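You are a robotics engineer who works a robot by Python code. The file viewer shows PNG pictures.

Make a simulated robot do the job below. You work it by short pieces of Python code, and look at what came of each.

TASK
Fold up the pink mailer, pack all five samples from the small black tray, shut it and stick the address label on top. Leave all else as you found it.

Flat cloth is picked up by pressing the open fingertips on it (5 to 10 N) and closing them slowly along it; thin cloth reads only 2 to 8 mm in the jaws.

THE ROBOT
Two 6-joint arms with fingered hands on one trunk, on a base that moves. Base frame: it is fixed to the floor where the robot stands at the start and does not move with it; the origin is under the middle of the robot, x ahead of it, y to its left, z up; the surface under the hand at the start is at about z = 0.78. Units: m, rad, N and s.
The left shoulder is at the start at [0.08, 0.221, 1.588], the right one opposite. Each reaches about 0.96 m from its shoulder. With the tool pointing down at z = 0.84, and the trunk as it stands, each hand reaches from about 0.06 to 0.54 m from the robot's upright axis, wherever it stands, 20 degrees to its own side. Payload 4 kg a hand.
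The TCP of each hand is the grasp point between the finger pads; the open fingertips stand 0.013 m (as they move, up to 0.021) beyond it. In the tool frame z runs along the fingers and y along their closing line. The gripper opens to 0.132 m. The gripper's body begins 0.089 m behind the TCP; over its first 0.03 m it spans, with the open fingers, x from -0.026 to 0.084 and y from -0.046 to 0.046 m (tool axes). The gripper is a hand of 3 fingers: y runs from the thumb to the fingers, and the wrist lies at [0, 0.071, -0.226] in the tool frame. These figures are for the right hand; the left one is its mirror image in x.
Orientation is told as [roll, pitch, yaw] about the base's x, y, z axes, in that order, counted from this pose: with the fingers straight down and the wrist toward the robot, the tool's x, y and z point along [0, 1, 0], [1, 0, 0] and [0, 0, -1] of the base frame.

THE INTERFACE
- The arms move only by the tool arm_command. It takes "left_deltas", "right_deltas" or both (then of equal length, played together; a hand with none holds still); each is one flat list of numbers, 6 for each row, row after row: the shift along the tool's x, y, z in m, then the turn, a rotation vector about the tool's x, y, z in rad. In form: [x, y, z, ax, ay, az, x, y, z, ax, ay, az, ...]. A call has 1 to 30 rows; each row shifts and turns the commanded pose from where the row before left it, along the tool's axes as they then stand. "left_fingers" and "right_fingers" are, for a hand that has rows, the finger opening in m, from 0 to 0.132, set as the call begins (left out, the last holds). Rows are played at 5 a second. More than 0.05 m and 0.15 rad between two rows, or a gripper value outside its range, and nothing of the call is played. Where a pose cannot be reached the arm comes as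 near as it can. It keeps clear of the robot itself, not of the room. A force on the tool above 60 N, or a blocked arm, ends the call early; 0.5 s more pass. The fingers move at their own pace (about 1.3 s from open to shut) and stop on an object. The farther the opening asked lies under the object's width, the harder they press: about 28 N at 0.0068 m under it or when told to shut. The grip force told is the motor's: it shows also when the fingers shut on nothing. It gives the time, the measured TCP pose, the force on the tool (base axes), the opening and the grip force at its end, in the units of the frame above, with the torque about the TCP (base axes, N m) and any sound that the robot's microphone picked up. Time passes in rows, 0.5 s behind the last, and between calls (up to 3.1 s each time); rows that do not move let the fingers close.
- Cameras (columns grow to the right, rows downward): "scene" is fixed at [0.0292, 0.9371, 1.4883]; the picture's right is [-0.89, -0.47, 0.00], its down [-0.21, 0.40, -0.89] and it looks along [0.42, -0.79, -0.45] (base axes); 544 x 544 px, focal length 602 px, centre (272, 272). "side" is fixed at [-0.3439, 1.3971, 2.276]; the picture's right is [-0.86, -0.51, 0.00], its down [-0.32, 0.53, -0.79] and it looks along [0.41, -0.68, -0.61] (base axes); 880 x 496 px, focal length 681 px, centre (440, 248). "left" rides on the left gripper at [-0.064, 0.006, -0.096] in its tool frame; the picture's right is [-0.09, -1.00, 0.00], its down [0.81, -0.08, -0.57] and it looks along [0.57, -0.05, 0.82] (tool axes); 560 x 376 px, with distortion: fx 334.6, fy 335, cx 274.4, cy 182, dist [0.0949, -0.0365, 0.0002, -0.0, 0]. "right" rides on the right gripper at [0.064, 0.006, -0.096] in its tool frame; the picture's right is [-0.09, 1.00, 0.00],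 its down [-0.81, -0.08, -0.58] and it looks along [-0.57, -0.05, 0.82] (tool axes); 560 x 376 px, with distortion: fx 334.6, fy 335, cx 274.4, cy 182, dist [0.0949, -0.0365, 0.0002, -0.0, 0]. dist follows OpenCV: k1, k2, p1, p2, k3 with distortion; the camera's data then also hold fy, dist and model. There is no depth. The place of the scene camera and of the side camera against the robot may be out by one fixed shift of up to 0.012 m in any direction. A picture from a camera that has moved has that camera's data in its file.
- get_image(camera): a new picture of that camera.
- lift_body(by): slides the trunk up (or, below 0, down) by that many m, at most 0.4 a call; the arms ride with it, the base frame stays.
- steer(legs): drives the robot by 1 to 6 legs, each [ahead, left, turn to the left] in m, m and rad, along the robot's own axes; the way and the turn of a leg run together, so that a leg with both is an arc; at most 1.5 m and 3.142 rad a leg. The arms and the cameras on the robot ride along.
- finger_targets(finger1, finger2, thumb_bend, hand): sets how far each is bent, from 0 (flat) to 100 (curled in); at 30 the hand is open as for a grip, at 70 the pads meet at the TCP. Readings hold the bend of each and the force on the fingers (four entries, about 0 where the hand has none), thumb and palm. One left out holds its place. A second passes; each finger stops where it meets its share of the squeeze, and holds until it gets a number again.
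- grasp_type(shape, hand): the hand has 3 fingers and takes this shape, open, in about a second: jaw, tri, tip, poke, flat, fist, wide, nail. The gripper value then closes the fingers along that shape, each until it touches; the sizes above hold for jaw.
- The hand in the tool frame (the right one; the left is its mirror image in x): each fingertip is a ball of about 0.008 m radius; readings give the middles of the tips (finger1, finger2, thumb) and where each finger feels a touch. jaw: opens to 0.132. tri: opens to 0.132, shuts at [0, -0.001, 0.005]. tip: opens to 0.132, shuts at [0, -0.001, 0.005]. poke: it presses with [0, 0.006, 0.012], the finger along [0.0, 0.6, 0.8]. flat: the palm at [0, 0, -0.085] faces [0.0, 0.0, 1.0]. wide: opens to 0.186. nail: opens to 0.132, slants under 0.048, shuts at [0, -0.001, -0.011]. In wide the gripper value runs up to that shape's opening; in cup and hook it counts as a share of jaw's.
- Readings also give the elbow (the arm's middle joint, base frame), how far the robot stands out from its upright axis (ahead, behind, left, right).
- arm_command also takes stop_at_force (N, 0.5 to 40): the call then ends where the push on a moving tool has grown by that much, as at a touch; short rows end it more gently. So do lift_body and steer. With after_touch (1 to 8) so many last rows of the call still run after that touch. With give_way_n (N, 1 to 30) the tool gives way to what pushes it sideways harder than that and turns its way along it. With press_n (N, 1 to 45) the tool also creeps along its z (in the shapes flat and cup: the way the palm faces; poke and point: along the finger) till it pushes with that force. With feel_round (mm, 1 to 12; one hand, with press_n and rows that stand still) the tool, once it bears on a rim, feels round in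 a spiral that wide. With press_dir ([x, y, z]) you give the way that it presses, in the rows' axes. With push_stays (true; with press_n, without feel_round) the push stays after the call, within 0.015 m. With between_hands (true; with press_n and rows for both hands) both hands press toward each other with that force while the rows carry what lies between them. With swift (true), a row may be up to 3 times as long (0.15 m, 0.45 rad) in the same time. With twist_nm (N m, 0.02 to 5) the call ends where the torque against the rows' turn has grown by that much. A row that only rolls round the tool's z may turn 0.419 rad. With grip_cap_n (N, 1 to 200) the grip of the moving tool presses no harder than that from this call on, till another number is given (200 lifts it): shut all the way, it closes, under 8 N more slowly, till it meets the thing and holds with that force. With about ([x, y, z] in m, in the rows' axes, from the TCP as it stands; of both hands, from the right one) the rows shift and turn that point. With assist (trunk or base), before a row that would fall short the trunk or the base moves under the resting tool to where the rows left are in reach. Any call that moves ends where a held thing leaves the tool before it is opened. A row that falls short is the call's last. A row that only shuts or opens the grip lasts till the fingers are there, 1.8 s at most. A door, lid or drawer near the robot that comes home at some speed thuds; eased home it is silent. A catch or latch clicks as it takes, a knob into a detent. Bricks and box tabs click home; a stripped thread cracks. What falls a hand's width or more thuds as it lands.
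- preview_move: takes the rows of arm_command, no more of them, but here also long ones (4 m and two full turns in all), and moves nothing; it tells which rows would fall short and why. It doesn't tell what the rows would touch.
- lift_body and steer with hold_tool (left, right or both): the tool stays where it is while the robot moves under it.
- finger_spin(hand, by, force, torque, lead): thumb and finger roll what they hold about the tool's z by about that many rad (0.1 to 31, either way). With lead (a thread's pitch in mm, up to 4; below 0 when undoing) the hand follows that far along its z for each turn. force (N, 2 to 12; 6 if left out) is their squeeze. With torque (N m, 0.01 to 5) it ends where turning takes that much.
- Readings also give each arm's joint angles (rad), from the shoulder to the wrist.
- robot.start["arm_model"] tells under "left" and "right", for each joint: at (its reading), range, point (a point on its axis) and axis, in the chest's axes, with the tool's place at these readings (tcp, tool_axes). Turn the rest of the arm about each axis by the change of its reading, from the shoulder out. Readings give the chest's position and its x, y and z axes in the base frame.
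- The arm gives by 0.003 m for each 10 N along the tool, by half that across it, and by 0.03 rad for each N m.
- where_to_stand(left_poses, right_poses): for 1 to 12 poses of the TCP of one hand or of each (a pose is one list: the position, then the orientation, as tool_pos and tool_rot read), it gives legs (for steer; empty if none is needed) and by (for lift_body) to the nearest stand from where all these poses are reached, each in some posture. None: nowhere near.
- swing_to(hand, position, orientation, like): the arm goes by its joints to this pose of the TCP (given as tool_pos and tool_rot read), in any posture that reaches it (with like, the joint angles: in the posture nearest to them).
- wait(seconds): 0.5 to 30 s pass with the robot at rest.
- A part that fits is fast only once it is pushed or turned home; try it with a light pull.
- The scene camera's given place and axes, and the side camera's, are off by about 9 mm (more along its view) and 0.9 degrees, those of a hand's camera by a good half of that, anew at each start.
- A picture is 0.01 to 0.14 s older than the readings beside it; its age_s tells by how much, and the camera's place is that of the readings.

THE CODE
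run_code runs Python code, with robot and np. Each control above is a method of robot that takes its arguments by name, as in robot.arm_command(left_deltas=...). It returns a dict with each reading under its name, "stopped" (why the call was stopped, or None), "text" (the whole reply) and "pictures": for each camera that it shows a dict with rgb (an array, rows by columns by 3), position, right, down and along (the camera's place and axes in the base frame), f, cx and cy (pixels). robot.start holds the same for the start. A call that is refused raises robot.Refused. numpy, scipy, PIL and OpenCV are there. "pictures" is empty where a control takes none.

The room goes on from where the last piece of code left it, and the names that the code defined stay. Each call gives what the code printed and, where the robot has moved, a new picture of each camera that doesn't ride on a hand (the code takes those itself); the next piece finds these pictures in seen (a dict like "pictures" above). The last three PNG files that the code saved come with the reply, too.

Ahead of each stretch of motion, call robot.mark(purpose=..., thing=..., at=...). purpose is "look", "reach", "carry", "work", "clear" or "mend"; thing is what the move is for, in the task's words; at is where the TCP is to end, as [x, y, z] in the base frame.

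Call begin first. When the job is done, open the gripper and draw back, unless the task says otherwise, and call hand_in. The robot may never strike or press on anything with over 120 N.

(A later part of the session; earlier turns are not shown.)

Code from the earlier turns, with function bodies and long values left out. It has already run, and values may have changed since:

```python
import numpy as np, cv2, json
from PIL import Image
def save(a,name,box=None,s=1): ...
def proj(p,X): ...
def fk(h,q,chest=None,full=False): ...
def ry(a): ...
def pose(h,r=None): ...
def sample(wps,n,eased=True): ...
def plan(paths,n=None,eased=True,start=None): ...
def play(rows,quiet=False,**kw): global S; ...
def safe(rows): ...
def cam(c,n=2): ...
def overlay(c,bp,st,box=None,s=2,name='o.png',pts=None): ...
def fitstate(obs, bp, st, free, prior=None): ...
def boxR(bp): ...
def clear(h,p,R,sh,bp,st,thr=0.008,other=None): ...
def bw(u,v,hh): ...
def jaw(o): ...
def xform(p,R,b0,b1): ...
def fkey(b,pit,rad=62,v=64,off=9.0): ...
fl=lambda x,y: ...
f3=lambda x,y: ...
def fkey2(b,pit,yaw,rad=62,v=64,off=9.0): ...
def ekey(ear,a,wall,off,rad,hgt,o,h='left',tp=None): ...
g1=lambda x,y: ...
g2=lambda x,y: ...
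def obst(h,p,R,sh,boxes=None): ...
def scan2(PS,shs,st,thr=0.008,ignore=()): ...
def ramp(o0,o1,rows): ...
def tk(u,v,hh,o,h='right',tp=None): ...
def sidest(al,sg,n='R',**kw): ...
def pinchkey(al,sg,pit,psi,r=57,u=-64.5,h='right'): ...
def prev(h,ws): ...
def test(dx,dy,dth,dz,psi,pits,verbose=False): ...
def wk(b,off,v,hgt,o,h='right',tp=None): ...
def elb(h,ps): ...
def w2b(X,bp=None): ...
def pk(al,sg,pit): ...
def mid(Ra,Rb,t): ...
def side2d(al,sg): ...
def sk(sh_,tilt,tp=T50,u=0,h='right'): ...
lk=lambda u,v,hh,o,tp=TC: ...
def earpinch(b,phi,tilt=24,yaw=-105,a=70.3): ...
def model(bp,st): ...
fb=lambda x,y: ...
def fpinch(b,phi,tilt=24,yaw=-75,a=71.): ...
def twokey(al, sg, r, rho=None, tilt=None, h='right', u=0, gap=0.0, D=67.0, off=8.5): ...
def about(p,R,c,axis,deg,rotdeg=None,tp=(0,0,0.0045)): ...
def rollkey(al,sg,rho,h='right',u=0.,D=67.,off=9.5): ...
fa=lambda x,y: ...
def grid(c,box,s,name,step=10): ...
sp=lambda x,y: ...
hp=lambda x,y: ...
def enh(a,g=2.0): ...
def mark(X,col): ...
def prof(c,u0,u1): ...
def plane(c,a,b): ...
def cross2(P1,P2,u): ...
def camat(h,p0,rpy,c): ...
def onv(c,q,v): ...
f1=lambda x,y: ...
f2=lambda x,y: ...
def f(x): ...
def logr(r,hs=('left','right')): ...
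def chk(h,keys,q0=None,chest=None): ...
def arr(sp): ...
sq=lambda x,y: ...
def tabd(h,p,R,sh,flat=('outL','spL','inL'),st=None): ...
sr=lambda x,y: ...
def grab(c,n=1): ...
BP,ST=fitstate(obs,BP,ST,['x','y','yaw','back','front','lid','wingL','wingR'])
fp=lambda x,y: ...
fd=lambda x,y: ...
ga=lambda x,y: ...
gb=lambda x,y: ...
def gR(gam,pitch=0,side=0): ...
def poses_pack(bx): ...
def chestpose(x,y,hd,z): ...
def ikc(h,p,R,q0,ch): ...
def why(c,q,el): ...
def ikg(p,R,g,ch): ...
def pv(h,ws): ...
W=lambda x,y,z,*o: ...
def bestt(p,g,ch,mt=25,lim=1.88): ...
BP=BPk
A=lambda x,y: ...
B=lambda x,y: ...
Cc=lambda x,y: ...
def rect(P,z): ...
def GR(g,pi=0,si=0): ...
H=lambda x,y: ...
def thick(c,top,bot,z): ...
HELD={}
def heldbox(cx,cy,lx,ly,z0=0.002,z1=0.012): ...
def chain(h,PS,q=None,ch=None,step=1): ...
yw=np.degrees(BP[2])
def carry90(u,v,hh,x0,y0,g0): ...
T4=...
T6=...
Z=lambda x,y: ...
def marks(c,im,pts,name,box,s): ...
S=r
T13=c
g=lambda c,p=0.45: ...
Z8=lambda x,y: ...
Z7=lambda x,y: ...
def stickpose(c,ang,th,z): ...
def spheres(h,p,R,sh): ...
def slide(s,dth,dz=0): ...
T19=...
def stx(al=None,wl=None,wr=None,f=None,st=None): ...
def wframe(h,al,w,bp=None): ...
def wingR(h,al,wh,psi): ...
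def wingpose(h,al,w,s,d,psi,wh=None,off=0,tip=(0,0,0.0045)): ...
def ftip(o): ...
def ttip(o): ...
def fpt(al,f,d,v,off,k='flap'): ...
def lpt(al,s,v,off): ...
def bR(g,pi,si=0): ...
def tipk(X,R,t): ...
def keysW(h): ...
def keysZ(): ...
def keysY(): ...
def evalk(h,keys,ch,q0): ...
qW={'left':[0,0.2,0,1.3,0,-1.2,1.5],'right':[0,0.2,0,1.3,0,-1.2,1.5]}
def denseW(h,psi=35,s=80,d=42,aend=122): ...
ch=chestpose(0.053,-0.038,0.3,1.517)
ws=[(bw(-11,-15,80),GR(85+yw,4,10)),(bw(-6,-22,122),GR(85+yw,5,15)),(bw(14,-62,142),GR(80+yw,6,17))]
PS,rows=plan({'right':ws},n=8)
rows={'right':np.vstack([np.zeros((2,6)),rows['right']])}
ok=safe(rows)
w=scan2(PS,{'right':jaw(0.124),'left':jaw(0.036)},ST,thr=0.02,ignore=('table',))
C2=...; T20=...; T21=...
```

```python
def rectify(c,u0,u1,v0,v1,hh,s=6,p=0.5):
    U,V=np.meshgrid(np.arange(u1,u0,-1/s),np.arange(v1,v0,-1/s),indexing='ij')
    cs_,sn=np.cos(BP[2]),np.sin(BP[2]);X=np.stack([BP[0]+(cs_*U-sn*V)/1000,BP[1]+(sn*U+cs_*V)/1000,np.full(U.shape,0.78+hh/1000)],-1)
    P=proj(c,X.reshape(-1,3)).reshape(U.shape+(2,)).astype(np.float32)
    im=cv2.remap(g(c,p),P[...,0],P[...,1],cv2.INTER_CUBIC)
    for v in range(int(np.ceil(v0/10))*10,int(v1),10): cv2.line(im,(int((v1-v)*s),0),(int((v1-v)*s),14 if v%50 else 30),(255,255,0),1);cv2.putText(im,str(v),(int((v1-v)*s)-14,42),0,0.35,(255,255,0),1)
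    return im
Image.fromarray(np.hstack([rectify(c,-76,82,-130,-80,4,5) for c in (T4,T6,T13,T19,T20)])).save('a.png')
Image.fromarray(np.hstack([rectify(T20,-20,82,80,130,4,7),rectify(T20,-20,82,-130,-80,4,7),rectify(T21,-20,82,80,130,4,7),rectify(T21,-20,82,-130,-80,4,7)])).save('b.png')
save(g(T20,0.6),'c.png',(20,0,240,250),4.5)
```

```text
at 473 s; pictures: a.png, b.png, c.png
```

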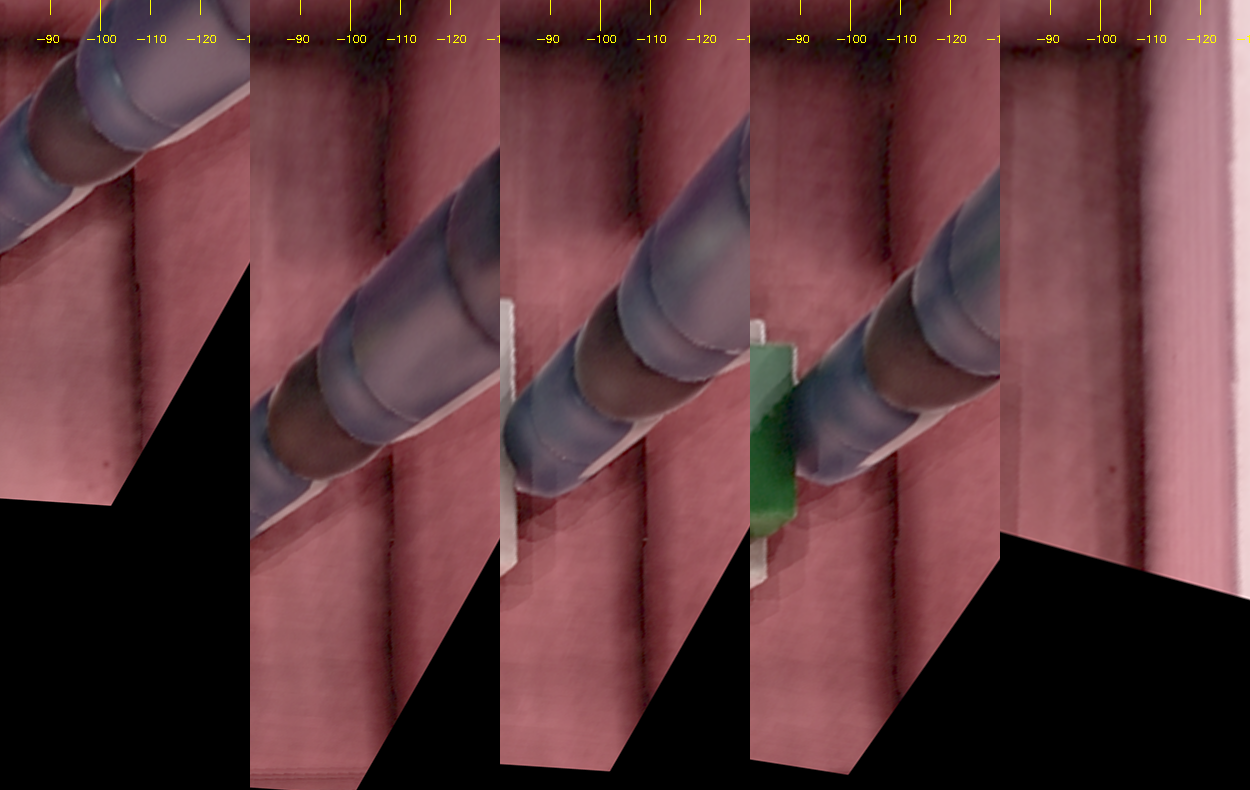

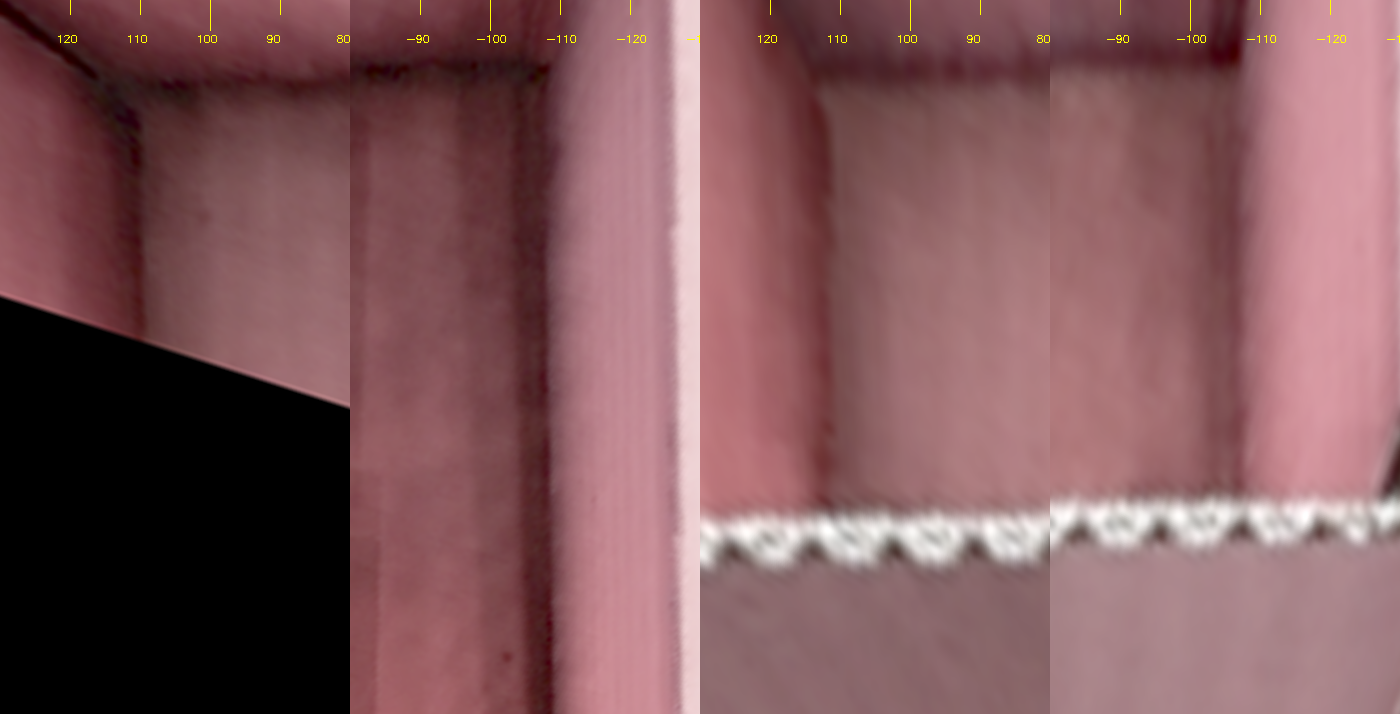

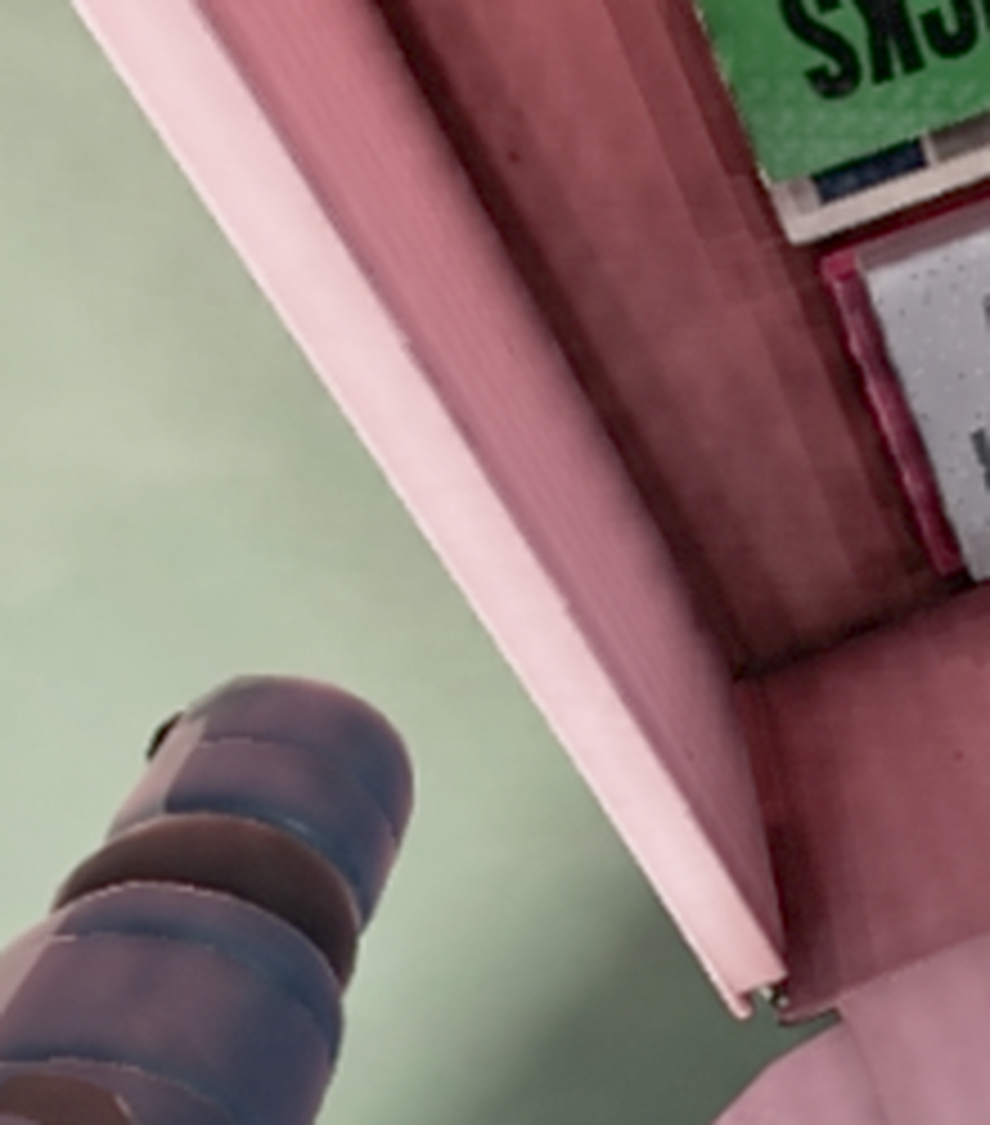

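```python
SC=lambda x,y:(120+x/4-.5,160+y/4-.5)
obs=[(T20,('lid',156,-108),H(409,448)),(T21,('lid',156,108),H(918,556)),(T21,('lid',156,-108),H(549,736)),(T21,('floor',-78.5,-119),H(386,424)),(T21,('floor',-78.5,119),H(857,232)),
 (T21,('front',-155.7,-9),H(682,428)),(T21,('front',-155.7,9),H(742,410)),(C2,('wingL',275,177.4),SC(112,498)),(C2,('wingR',275,-177.4),SC(457,248)),(C2,('lid',306.5,103),SC(160,385)),(C2,('lid',306.5,-103),SC(365,243)),(C2,('flap',373,97),SC(88,272)),(C2,('flap',373,-97),SC(286,155))]
BP1,ST1=fitstate(obs,BP,ST,['x','y','yaw','lid','front','wingL','wingR','flap'])
BP,ST=BP1,ST1
a=overlay(T20,BP,ST,None,2,'a.png');overlay(T21,BP,ST,None,2,'b.png');overlay(C2,BP,ST,(120,160,360,400),4,'o.png');0
```

```text
bp [ 0.5748 -0.0294] 2.28 {'back': np.float64(87.9), 'lid': np.float64(-35.9), 'wingL': np.float64(1.7), 'ebL': 90, 'flap': np.float64(-2.9), 'ebR': 90.0, 'front': np.float64(82.1), 'efL': 90, 'efR': 90.0, 'outR': 90, 'spR': 90, 'inR': 90, 'tip': 0.0, 'outL': 90, 'spL': 90, 'inL': 90, 'wingR': np.float64(-1.6)} res [1.1, -1.1, 0.6, 1.1, -1.5, -3.1, 1.0, 0.7, -0.5, 1.7, 3.1, 0.2, -4.9, -0.0, 0.0, 0.1, 0.2, 0.3, 0.1, 0.3, 0.6, 0.9, -0.2, 1.1, 1.5, 0.3]
at 473 s; pictures: a.png, b.png, o.png
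```

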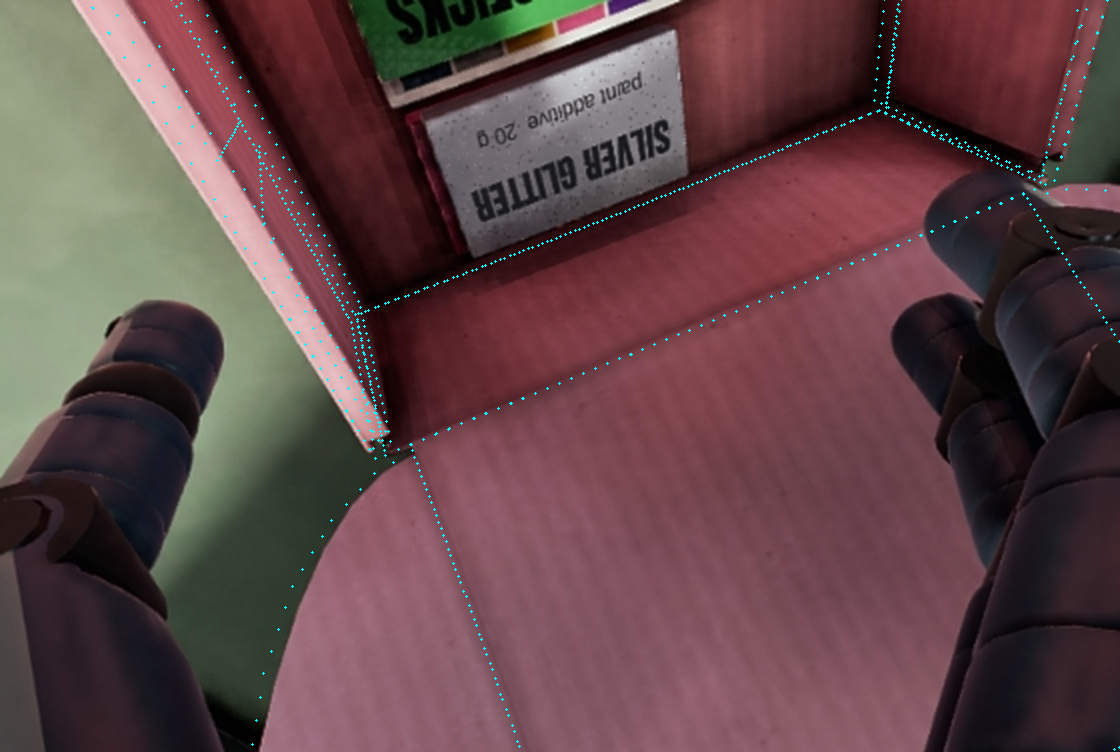

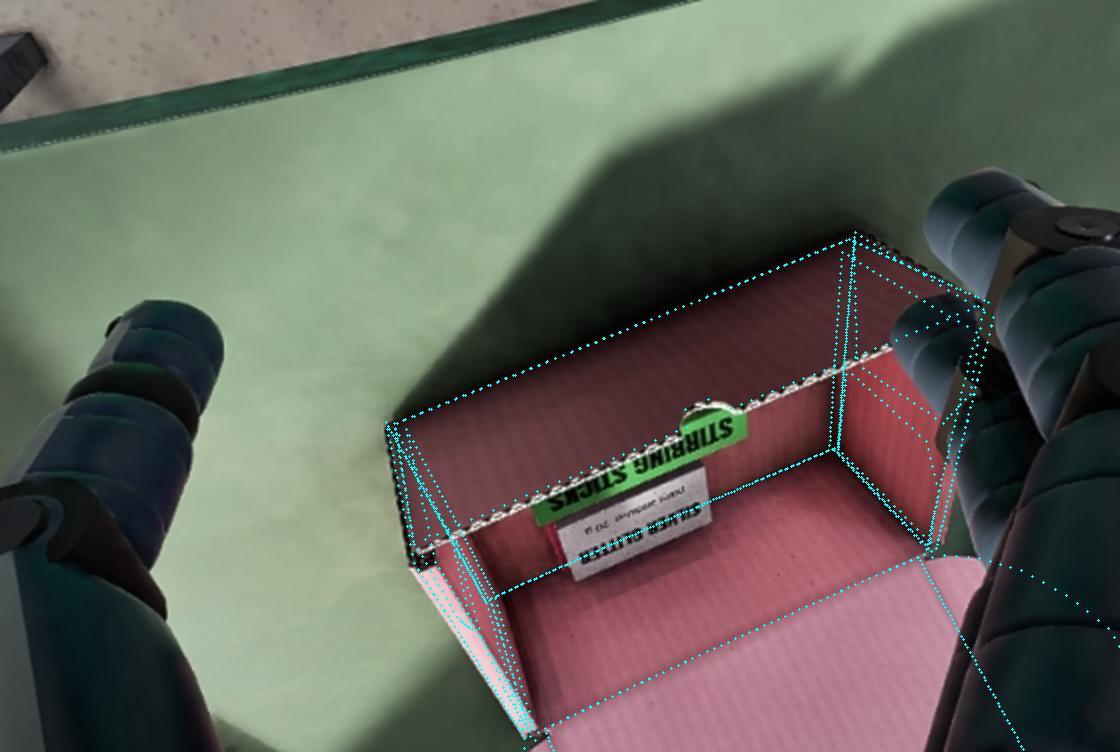

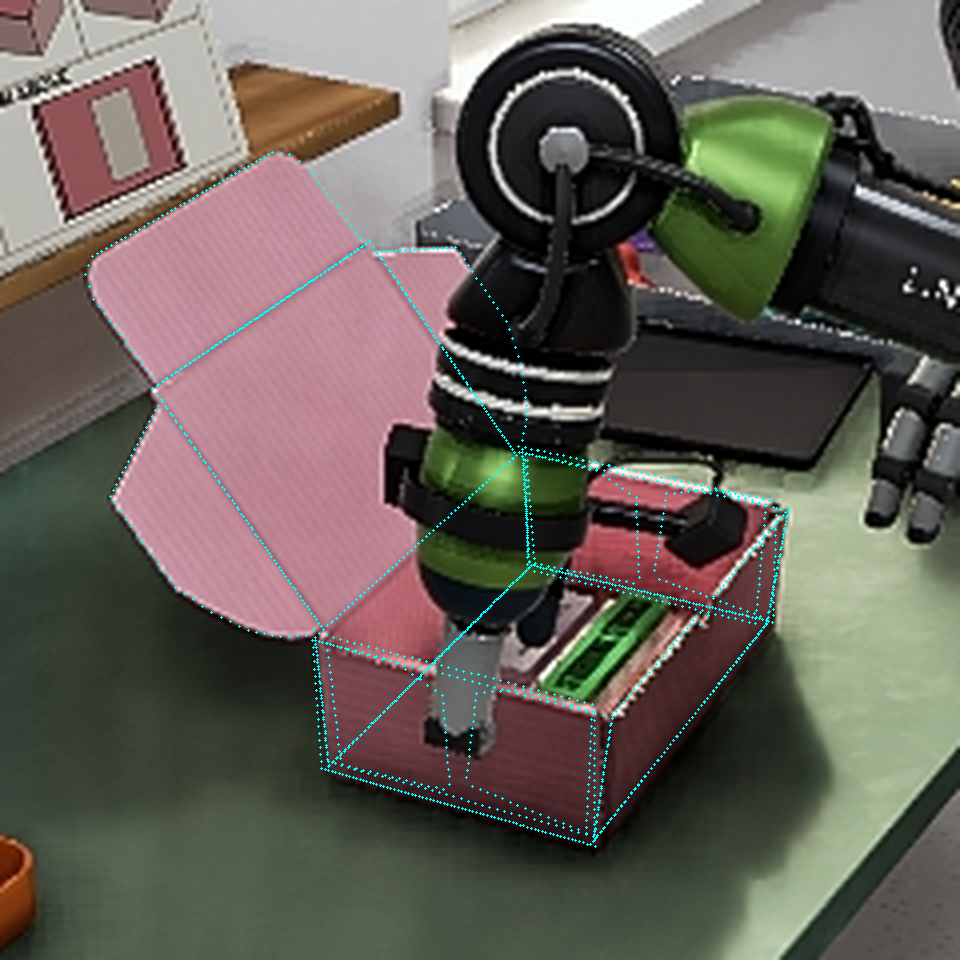

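```python
OP=0.05
def hookkeys(h,psi0=20,wh0=52):
    t=ftip(OP)
    return [('pre',wingpose(h,52,0,88,96,psi0,wh0+4,15,t)),('hook',wingpose(h,52,0,88,50,psi0,wh0,17,t)),('w30',wingpose(h,53,30,86,43,psi0+4,wh0+12,13,t)),('w60',wingpose(h,56,60,82,39,29,78,10.5,t)),('w90',wingpose(h,60,92,78,37,35,92,9.5,t))]
def dclear(h,k,sh,st,panel,parts):
    r_=[d for nm,pn,d in clear(h,*k,sh,BP,st,thr=0.06) if pn in panel and nm in parts];return min(r_) if r_ else 60
def simfold(h,PSk,al,sh):
    wn='wingL' if h=='left' else 'wingR';w=0;out=[]
    for k in PSk:
        n=0
        while dclear(h,k,sh,stx(al,w,w),(wn,),('f1','f2','f1tip','f2tip'))<0 and n<30: w+=2;n+=1
        s_=stx(al,w,w)
        out.append((w,round(dclear(h,k,sh,s_,(wn,'lid','flap'),('th','thtip'))),round(dclear(h,k,sh,s_,(wn,'lid','flap'),('palm','cam','clamp','wrist'))),round(dclear(h,k,sh,s_,('lid',),('f1','f2','f1tip','f2tip')))))
    return out
CHn=(np.array(S['chest position']),np.array(S['chest axes']).T)
for h in('left','right'):
    K=hookkeys(h);o=evalk(h,K[::-1],CHn,qW[h])[::-1]
    for t in o: print(h,t[0],why(*t[1:]),'q5 %.2f'%t[2][4])
K=hookkeys('right');PSk=sample([k for _,k in K],20,False)
for al in (52,62,72): print(al,simfold('right',PSk,al,jaw(OP)))
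```

```text
left pre 0 q4 0.85 q6 -1.68 q7 0.61 el 268 278 q5 1.16
left hook 0 q4 0.79 q6 -1.66 q7 0.58 el 280 266 q5 1.21
left w30 0 q4 1.22 q6 -1.54 q7 0.91 el 217 241 q5 1.09
left w60 0 q4 1.46 q6 -1.36 q7 1.21 el 177 222 q5 0.89
left w90 0 q4 1.54 q6 -1.19 q7 1.54 el 164 208 q5 0.62
right pre 0 q4 0.69 q6 1.67 q7 -2.61 el 299 -272 q5 -1.99
right hook 0 q4 0.61 q6 1.66 q7 -2.65 el 312 -258 q5 -1.95
right w30 0 q4 1.13 q6 1.56 q7 -2.27 el 237 -234 q5 -2.05
right w60 0 q4 1.40 q6 1.38 q7 -1.98 el 193 -215 q5 -2.24
right w90 0 q4 1.50 q6 1.21 q7 -1.65 el 176 -200 q5 -2.49
52 [(0, 12, 60, 60), (0, 12, 60, 60), (4, 12, 58, 50), (10, 12, 47, 40), (14, 14, 44, 37), (18, 18, 44, 34), (24, 22, 44, 32), (32, 25, 44, 31), (36, 28, 47, 31), (42, 30, 46, 31), (46, 32, 47, 31), (52, 34, 47, 30), (58, 35, 47, 30), (62, 36, 48, 30), (68, 36, 48, 30), (72, 38, 48, 31), (78, 37, 49, 31), (82, 38, 50, 32), (86, 38, 51, 33), (92, 37, 52, 34), (96, 38, 53, 35)]
62 [(0, -4, 60, 60), (0, -3, 55, 60), (0, -3, 46, 57), (0, -2, 40, 48), (2, -1, 38, 44), (8, 3, 35, 40), (16, 8, 34, 37), (22, 12, 35, 34), (28, 16, 36, 31), (34, 18, 35, 29), (40, 20, 35, 27), (44, 22, 35, 24), (50, 24, 35, 22), (54, 25, 35, 21), (60, 26, 35, 20), (66, 26, 34, 19), (72, 27, 34, 18), (80, 27, 34, 18), (86, 27, 34, 18), (92, 27, 35, 19), (100, 26, 37, 20)]
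72 [(0, -10, 50, 60), (0, -10, 40, 60), (0, -10, 31, 60), (0, -10, 26, 54), (0, -8, 25, 50), (0, -5, 27, 46), (4, -9, 29, 42), (10, -4, 30, 39), (18, -1, 30, 36), (26, 1, 29, 33), (34, 4, 28, 30), (40, 6, 28, 26), (46, 7, 28, 23), (52, 9, 28, 19), (56, 10, 28, 16), (62, 11, 27, 13), (68, 12, 27, 10), (74, 12, 27, 8), (82, 12, 27, 6), (92, 12, 28, 4), (112, 12, 28, 4)]
at 473 s; pictures: none, as the robot has not moved
```

```python
qW['right']=list(qW['left'])
def jpath(h,k1,qseed,n=6,q0=None):
    q0=np.array(q0 or S[h+'_joint angles']);c,q1,el=ikc(h,*k1,qseed,CHn);print(h,'target',why(c,q1,el),np.round(q1,2))
    W=[fk(h,q0+(q1-q0)*t) for t in np.linspace(0,1,n+1)[1:]];W[-1]=k1;return W
paths={}
for h in('left','right'):
    K=dict(hookkeys(h));O,s_,d_,n_=wframe(h,52,0)
    pre2=(K['pre'][0]+0.055*n_+0.006*d_-0.012*s_,K['pre'][1])
    paths[h]=jpath(h,pre2,[0,0.3,0,1.0,1.1,-1.6,0.6],5)+[K['pre']]
PS,rows=plan(paths,n=16);print(len(rows['left']),safe(rows))
for h in PS:
    o=chain(h,PS)
    for i in range(0,len(PS[h]),3): print('   ',i,w2b(PS[h][i][0]),np.round(PS[h][i][1][:,2],2),o[i][3])
w=scan2(PS,{'right':lambda i:jaw(max(OP,0.123-0.02*i)),'left':jaw(OP)},ST,thr=0.03,ignore=())
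```

```text
left target 0 q4 1.22 q6 -1.78 q7 0.75 el 206 265 [ 0.32  0.27  0.    1.22  1.18 -1.78  0.75]
right target 0 q4 1.11 q6 -1.79 q7 0.71 el 230 -262 [ 0.27  0.34  0.    1.11  1.17 -1.79  0.71]
31 True
  ik worst row 29 0 q4 1.06 q6 -1.73 q7 0.69 el 234 271 | maxstep 0.12 | end 0 q4 0.85 q6 -1.68 q7 0.61 el 268 278
    0 [-119.2  295.6  218.6] [ 0.27 -0.35 -0.9 ] 0 q4 2.16 q6 -1.74 q7 -1.65 el 28 206
    3 [-100.7  284.9  214.9] [ 0.33 -0.39 -0.86] 0 q4 2.11 q6 -1.75 q7 -1.53 el 39 209
    6 [-63.  264.8 208.1] [ 0.45 -0.46 -0.76] 0 q4 2.02 q6 -1.75 q7 -1.28 el 55 215
    9 [-21.3 247.8 202.8] [ 0.58 -0.48 -0.66] 0 q4 1.90 q6 -1.74 q7 -0.98 el 76 222
    12 [ 14.  236.2 198.5] [ 0.66 -0.46 -0.6 ] 0 q4 1.78 q6 -1.75 q7 -0.68 el 99 230
    15 [ 42.  228.8 192.5] [ 0.69 -0.42 -0.58] 0 q4 1.66 q6 -1.76 q7 -0.38 el 123 238
    18 [ 61.2 221.5 185.7] [ 0.7  -0.39 -0.6 ] 0 q4 1.55 q6 -1.76 q7 -0.10 el 142 245
    21 [ 74.2 212.7 178.5] [ 0.65 -0.39 -0.66] 0 q4 1.44 q6 -1.76 q7 0.18 el 164 252
    24 [ 76.8 199.7 178.6] [ 0.52 -0.44 -0.73] 0 q4 1.32 q6 -1.79 q7 0.53 el 189 260
    27 [ 78.2 186.1 179.6] [ 0.43 -0.51 -0.75] 0 q4 1.22 q6 -1.78 q7 0.75 el 205 265
    30 [119.8 180.1 159.8] [ 0.42 -0.51 -0.75] 0 q4 0.94 q6 -1.70 q7 0.64 el 255 275
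  ik worst row 28 0 q4 1.05 q6 -1.77 q7 0.69 el 242 -264 | maxstep 0.13 | end 0 q4 0.69 q6 -1.67 q7 0.53 el 300 -272
    0 [-203.   -56.6  143.1] [ 0.1   0.3  -0.95] 0 q4 1.98 q6 -1.91 q7 -0.90 el 24 -255
    3 [-191.1  -48.3  137.6] [ 0.11  0.34 -0.93] 0 q4 1.93 q6 -1.91 q7 -0.81 el 33 -247
    6 [-163.3  -35.3  128. ] [ 0.16  0.41 -0.9 ] 0 q4 1.84 q6 -1.90 q7 -0.63 el 51 -232
    9 [-125.3  -35.2  122.9] [ 0.22  0.46 -0.86] 0 q4 1.75 q6 -1.88 q7 -0.45 el 73 -220
    12 [-84.3 -38.5 120.9] [ 0.28  0.48 -0.83] 0 q4 1.64 q6 -1.87 q7 -0.24 el 101 -211
    15 [-44.7 -52.9 123.8] [ 0.33  0.49 -0.81] 0 q4 1.53 q6 -1.85 q7 -0.05 el 130 -210
    18 [ -7.8 -76.2 130. ] [ 0.37  0.48 -0.8 ] 0 q4 1.43 q6 -1.84 q7 0.13 el 157 -214
    21 [  25.8 -106.9  141.5] [ 0.39  0.48 -0.79] 0 q4 1.33 q6 -1.82 q7 0.32 el 184 -224
    24 [  50.5 -150.1  161.4] [ 0.38  0.51 -0.77] 0 q4 1.23 q6 -1.82 q7 0.56 el 204 -243
    27 [  75.7 -184.9  179.5] [ 0.38  0.54 -0.75] 0 q4 1.13 q6 -1.80 q7 0.71 el 227 -261
    30 [ 120.8 -180.9  159.9] [ 0.38  0.54 -0.75] 0 q4 0.79 q6 -1.70 q7 0.58 el 285 -270
  near: {('r', 'thtip', 'front'): (20.7, 13), ('r', 'th', 'front'): (28.7, 14), ('l', 'f1', 'wingL'): (24.5, 30), ('l', 'f2tip', 'wingL'): (18.6, 30), ('l', 'f1tip', 'wingL'): (15.2, 30), ('r', 'f2tip', 'wingR'): (18.6, 31), ('r', 'f1tip', 'wingR'): (15.2, 30), ('l', 'f2', 'wingL'): (28.5, 31), ('l', 'thtip', 'wingL'): (10.8, 31), ('r', 'f1', 'wingR'): (24.5, 31), ('r', 'thtip', 'wingR'): (13.6, 31), ('l', 'th', 'wingL'): (21.9, 31), ('r', 'th', 'wingR'): (24.9, 31), ('r', 'f2', 'wingR'): (28.2, 31)}
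at 473 s; pictures: scene, side
```

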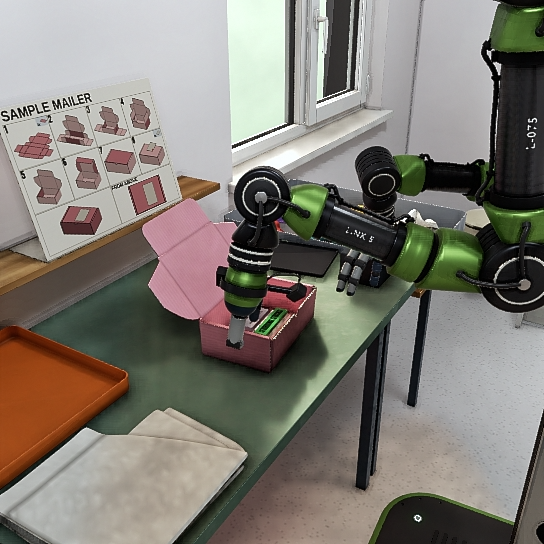

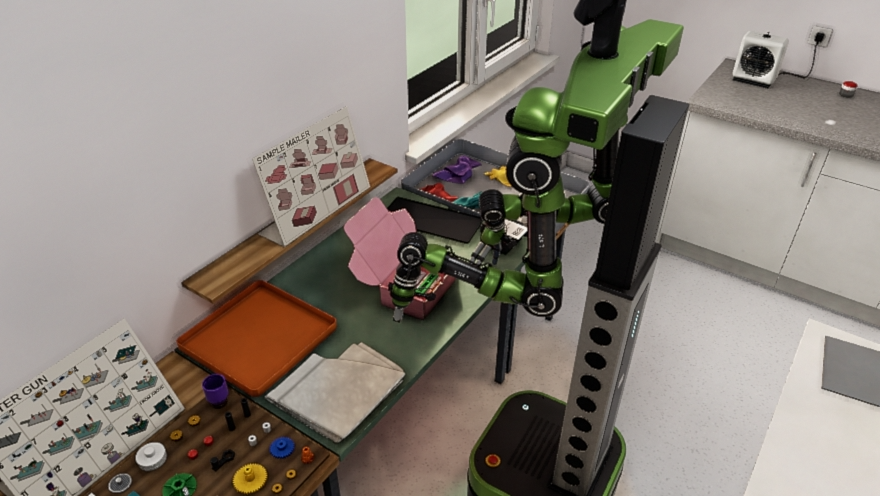

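```python
for h in paths:
    p0=pose(h)[0];W=paths[h];pe=W[4][0]
    paths[h]=[(0.25*W[i][0]+0.75*(p0+(pe-p0)*(i+1)/5),W[i][1]) for i in range(5)]+[W[5]]
PS,rows=plan(paths,n=16);print(len(rows['left']));ok=safe(rows)
cm=max(max(t[1] for t in chain(h,PS)) for h in PS)
w=scan2(PS,{'right':lambda i:jaw(max(OP,0.123-0.02*i)),'left':jaw(OP)},ST,thr=0.02,ignore=())
if ok and cm<12 and min(v_[0] for v_ in w.values())>8:
    robot.mark(purpose='reach',thing='pink mailer lid wings',at=[float(x) for x in paths['right'][-1][0]])
    r=play(rows,left_fingers=OP,right_fingers=OP,grip_cap_n=8)
    for h in PS: print(h,np.round((pose(h)[0]-PS[h][-1][0])*1000,1))
    WL=cam('left',2);WR=cam('right',2);overlay(WL,BP,ST,None,2,'a.png');overlay(WR,BP,ST,None,2,'b.png')
```

```text
31
  ik worst row 30 0 q4 0.93 q6 -1.70 q7 0.64 el 256 275 | maxstep 0.12 | end 0 q4 0.85 q6 -1.68 q7 0.61 el 268 278
  ik worst row 15 12 q4 1.66 q6 -1.99 q7 -0.14 el 117 -217 | maxstep 0.13 | end 0 q4 0.69 q6 -1.67 q7 0.53 el 300 -272
  near: {('l', 'f1tip', 'wingL'): (15.3, 30), ('r', 'f1tip', 'wingR'): (14.9, 30), ('l', 'f2tip', 'wingL'): (18.6, 30), ('r', 'f2tip', 'wingR'): (18.6, 31), ('l', 'thtip', 'wingL'): (10.8, 31), ('r', 'thtip', 'wingR'): (13.6, 31)}
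at 473 s; pictures: scene, side
```

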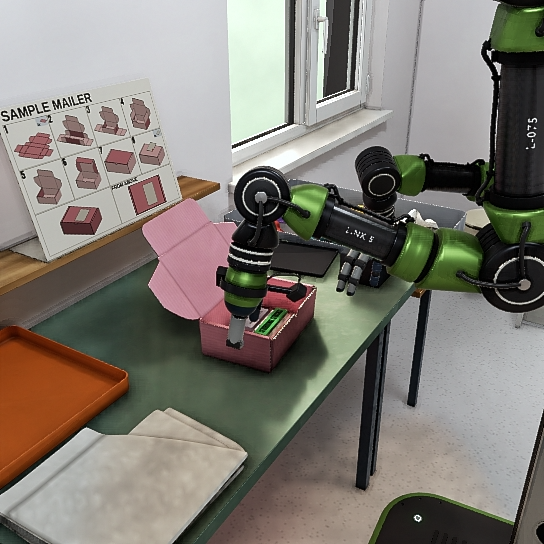

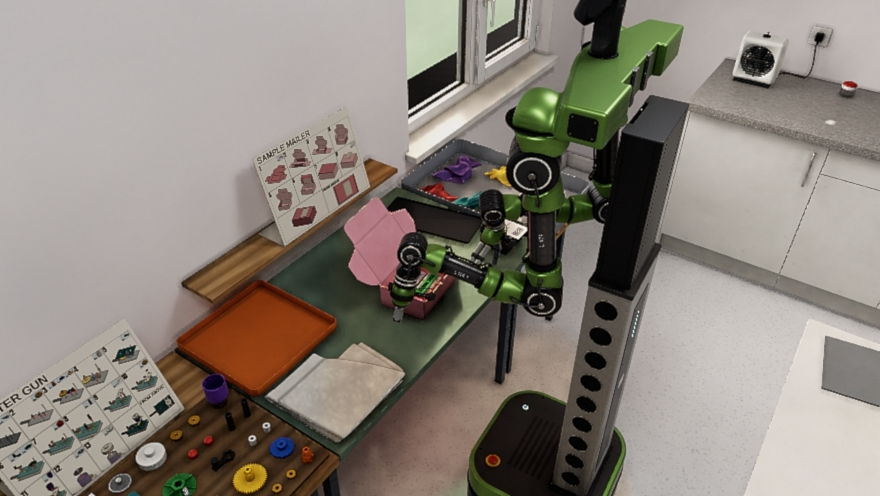

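```python
paths['right']=[(p,ry(-a)@R) for (p,R),a in zip(paths['right'],(5,8,8,5,0,0))]
paths['left']=[(p,ry(a)@R) for (p,R),a in zip(paths['left'],(3,5,5,3,0,0))]
PS,rows=plan(paths,n=16);print(len(rows['left']));ok=safe(rows)
cm=max(max(t[1] for t in chain(h,PS)) for h in PS)
w=scan2(PS,{'right':lambda i:jaw(max(OP,0.123-0.02*i)),'left':jaw(OP)},ST,thr=0.02,ignore=())
if ok and cm<6 and min(v_[0] for v_ in w.values())>8:
    robot.mark(purpose='reach',thing='pink mailer lid wings',at=[float(x) for x in paths['right'][-1][0]])
    r=play(rows,left_fingers=OP,right_fingers=OP,grip_cap_n=8)
    for h in PS: print(h,np.round((pose(h)[0]-PS[h][-1][0])*1000,1))
    WL=cam('left',2);WR=cam('right',2);overlay(WL,BP,ST,None,2,'a.png');overlay(WR,BP,ST,None,2,'b.png')
```

```text
30
  ik worst row 29 0 q4 0.94 q6 -1.70 q7 0.64 el 255 275 | maxstep 0.12 | end 0 q4 0.85 q6 -1.68 q7 0.61 el 268 278
  ik worst row 27 0 q4 1.06 q6 -1.78 q7 0.70 el 240 -264 | maxstep 0.14 | end 0 q4 0.69 q6 -1.67 q7 0.53 el 300 -272
  near: {('l', 'f1tip', 'wingL'): (15.2, 29), ('r', 'f1tip', 'wingR'): (14.9, 29), ('l', 'f2tip', 'wingL'): (18.6, 29), ('r', 'f2tip', 'wingR'): (18.6, 30), ('l', 'thtip', 'wingL'): (10.8, 30), ('r', 'thtip', 'wingR'): (13.6, 30)}
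t 480.1 stopped None
left pos [0.6992, 0.153, 0.9318] rot [-36.9  20.1  64.2] F [-0.2, -0.4, -0.6] T [0.06, -0.01, 0.01] open 0.0497 grip 0.0
    ff [0.1, 0.1, 0.1, 0.0, 0.0, 0.0] bend [55.0, 55.0, 55.0] q [0.284, 0.435, 0.0, 0.904, 1.164, -1.691, 0.621]
    tips [[0.7247, 0.1761, 0.9239], [0.705, 0.1805, 0.9106], [0.6868, 0.122, 0.9409]] touch None
right pos [0.7144, -0.2028, 0.9355] rot [ 36.8  20.1 -59.9] F [-0.7, 0.4, -0.7] T [-0.01, 0.01, 0.0] open 0.0504 grip 0.0
    ff [0.1, 0.0, 0.0, 0.1, 0.0, 0.1] bend [55.0, 55.0, 55.0] q [0.232, 0.515, 0.0, 0.78, 1.154, -1.688, 0.574]
    tips [[0.7418, -0.2243, 0.9268], [0.7217, -0.2294, 0.9138], [0.6995, -0.1729, 0.944]] touch None
  > stops so far: 1, the hardest at 66 N
left [ 2.3 -1.9 -3.4]
right [3.2 0.6 0.3]
at 480 s; pictures: scene, side, a.png, b.png
```

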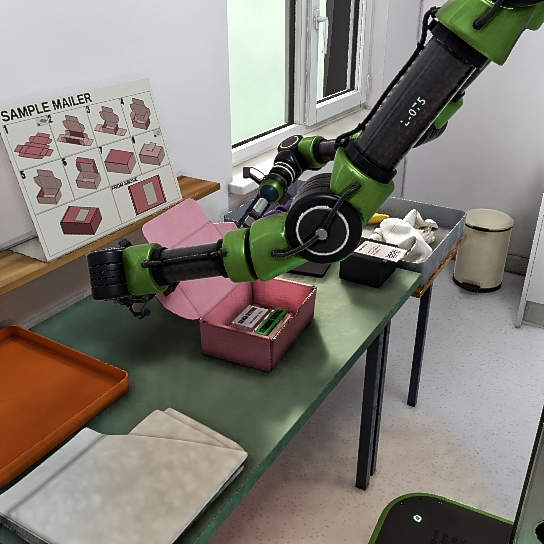

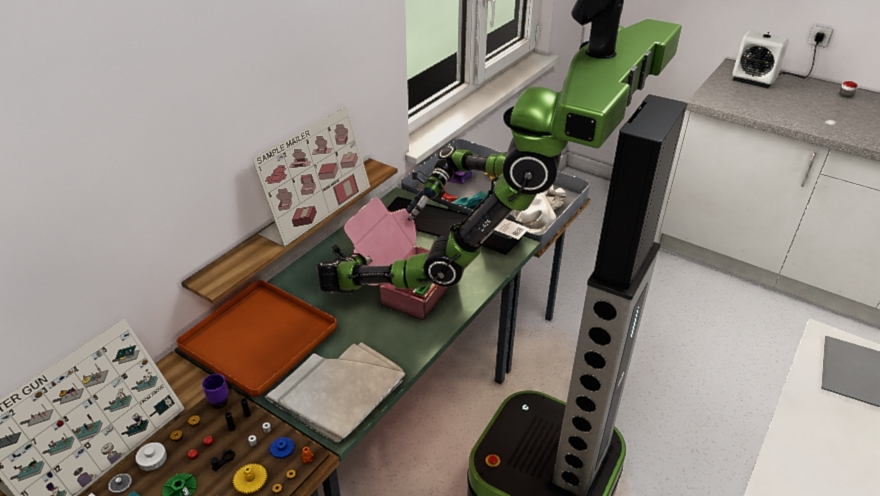

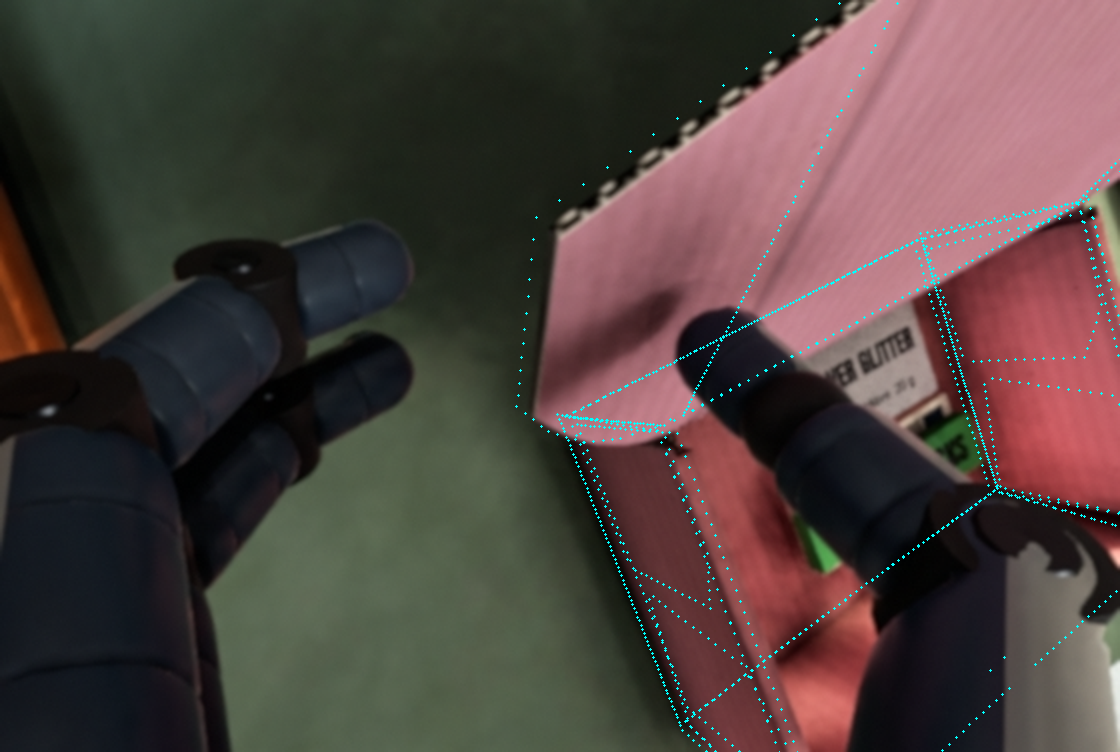

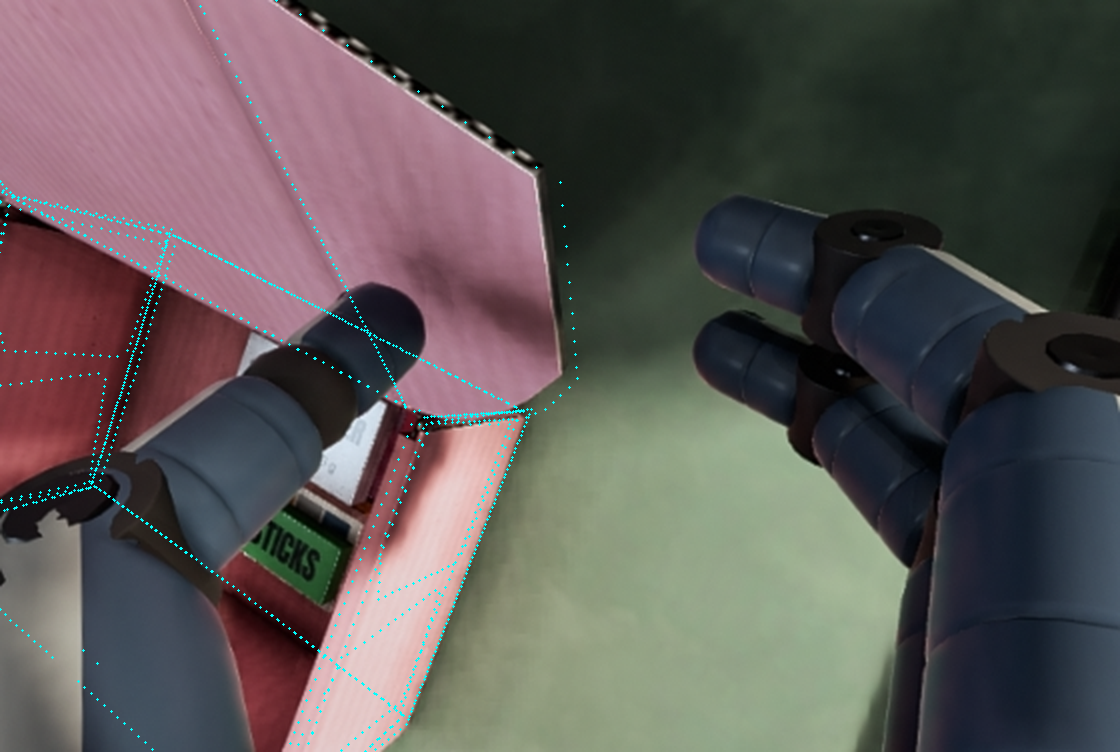

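```python
obs2=[(WL,('wingL',275,177.4,1.5),H(560,237)),(WR,('wingR',275,-177.4,1.5),H(535,176)),(WR,('wingR',221,-177.4,1.5),H(561,372)),(WL,('wingL',221,177.4,1.5),H(536,414)),(WL,('floor',-78.5,120.5),H(686,728)),(WR,('floor',-78.5,-120.5),H(407,724))]
BP1,ST1=fitstate(obs2+obs[:5]+obs[7:],BP,ST,['x','y','yaw','lid','wingL','wingR','flap'])
BP,ST=BP1,ST1;AL=ST['back']+ST['lid'];print(AL)
def hookkeys2(h,psi0=20,wh0=52):
    t=ftip(OP)
    return [wingpose(h,AL,0,88,72,psi0,wh0+2,17,t),wingpose(h,AL,0,88,50,psi0,wh0,16,t),wingpose(h,AL+1,30,86,43,psi0+4,wh0+12,13,t),wingpose(h,AL+4,60,82,39,29,78,10.5,t),wingpose(h,AL+8,86,78,37,35,90,10,t)]
PS,rows=plan({h:hookkeys2(h) for h in('left','right')},n=15);print(len(rows['left']));ok=safe(rows)
cm=max(max(t[1] for t in chain(h,PS)) for h in PS)
w=scan2(PS,{'right':jaw(OP),'left':jaw(OP)},ST,thr=0.02,ignore=('wingL','wingR'))
if ok and cm<6:
    robot.mark(purpose='work',thing='pink mailer lid wings',at=[float(x) for x in PS['right'][-1][0]])
    r=play(rows)
    WL=cam('left',2);WR=cam('right',2);s_=stx(AL+8,90,90);overlay(WL,BP,s_,None,2,'a.png');overlay(WR,BP,s_,None,2,'b.png');C3=cam('scene',3);overlay(C3,BP,s_,(120,140,360,380),4,'o.png')
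```

```text
bp [ 0.5776 -0.0293] 2.67 {'back': np.float64(87.9), 'lid': np.float64(-35.6), 'wingL': np.float64(5.6), 'ebL': 90, 'flap': np.float64(-0.9), 'ebR': 90.0, 'front': np.float64(82.1), 'efL': 90, 'efR': 90.0, 'outR': 90, 'spR': 90, 'inR': 90, 'tip': 0.0, 'outL': 90, 'spL': 90, 'inL': 90, 'wingR': np.float64(1.9)} res [-2.8, 0.9, 4.2, 2.4, 3.6, 4.7, -3.3, 5.2, -3.2, -0.6, 3.6, -2.5, 4.0, 2.3, 0.8, 1.9, -0.2, -1.9, 2.0, 3.6, -1.2, 3.6, 0.8, -1.0, -0.2, -0.7, -0.9, 0.2, -0.8, 0.7, -0.6, 0.5, 0.7, -0.4]
52.28177745342315
15
  ik worst row 1 0 q4 0.88 q6 -1.68 q7 0.61 el 264 274 | maxstep 0.14 | end 0 q4 1.57 q6 -1.21 q7 1.50 el 158 211
  ik worst row 4 0 q4 0.73 q6 -1.68 q7 0.56 el 296 -254 | maxstep 0.17 | end 0 q4 1.51 q6 -1.24 q7 1.44 el 173 -203
  near: {('l', 'thtip', 'lid'): (15.1, 3), ('r', 'thtip', 'lid'): (15.1, 3)}
t 483.6 stopped None
left pos [0.6566, 0.0631, 0.9527] rot [-25.3   0.   92.8] F [0.1, 3.6, -1.6] T [0.04, -0.04, -0.05] open 0.0502 grip 0.1
    ff [0.3, 4.1, 0.0, 0.1, 0.0, 0.0] bend [55.0, 54.0, 55.0] q [-0.129, 0.112, 0.0, 1.588, 0.66, -1.222, 1.501]
    tips [[0.6683, 0.0964, 0.9536], [0.6465, 0.0965, 0.9428], [0.6599, 0.0288, 0.9494]] touch [None, array([0.6467, 0.0905, 0.944 ]), None]
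right pos [0.6659, -0.1134, 0.951] rot [ 25.8  -0.2 -87.3] F [0.8, -3.9, 1.3] T [-0.06, -0.01, 0.08] open 0.0505 grip 0.1
    ff [0.0, 3.7, 0.0, 0.0, 0.0, 0.0] bend [55.0, 54.0, 55.0] q [-0.161, 0.15, 0.0, 1.532, 0.686, -1.236, 1.438]
    tips [[0.6807, -0.146, 0.9515], [0.6588, -0.1476, 0.94], [0.6657, -0.0791, 0.9471]] touch [None, array([ 0.6582, -0.1417,  0.9417]), None]
  > stops so far: 1, the hardest at 66 N
at 484 s; pictures: scene, side, a.png, b.png, o.png
```

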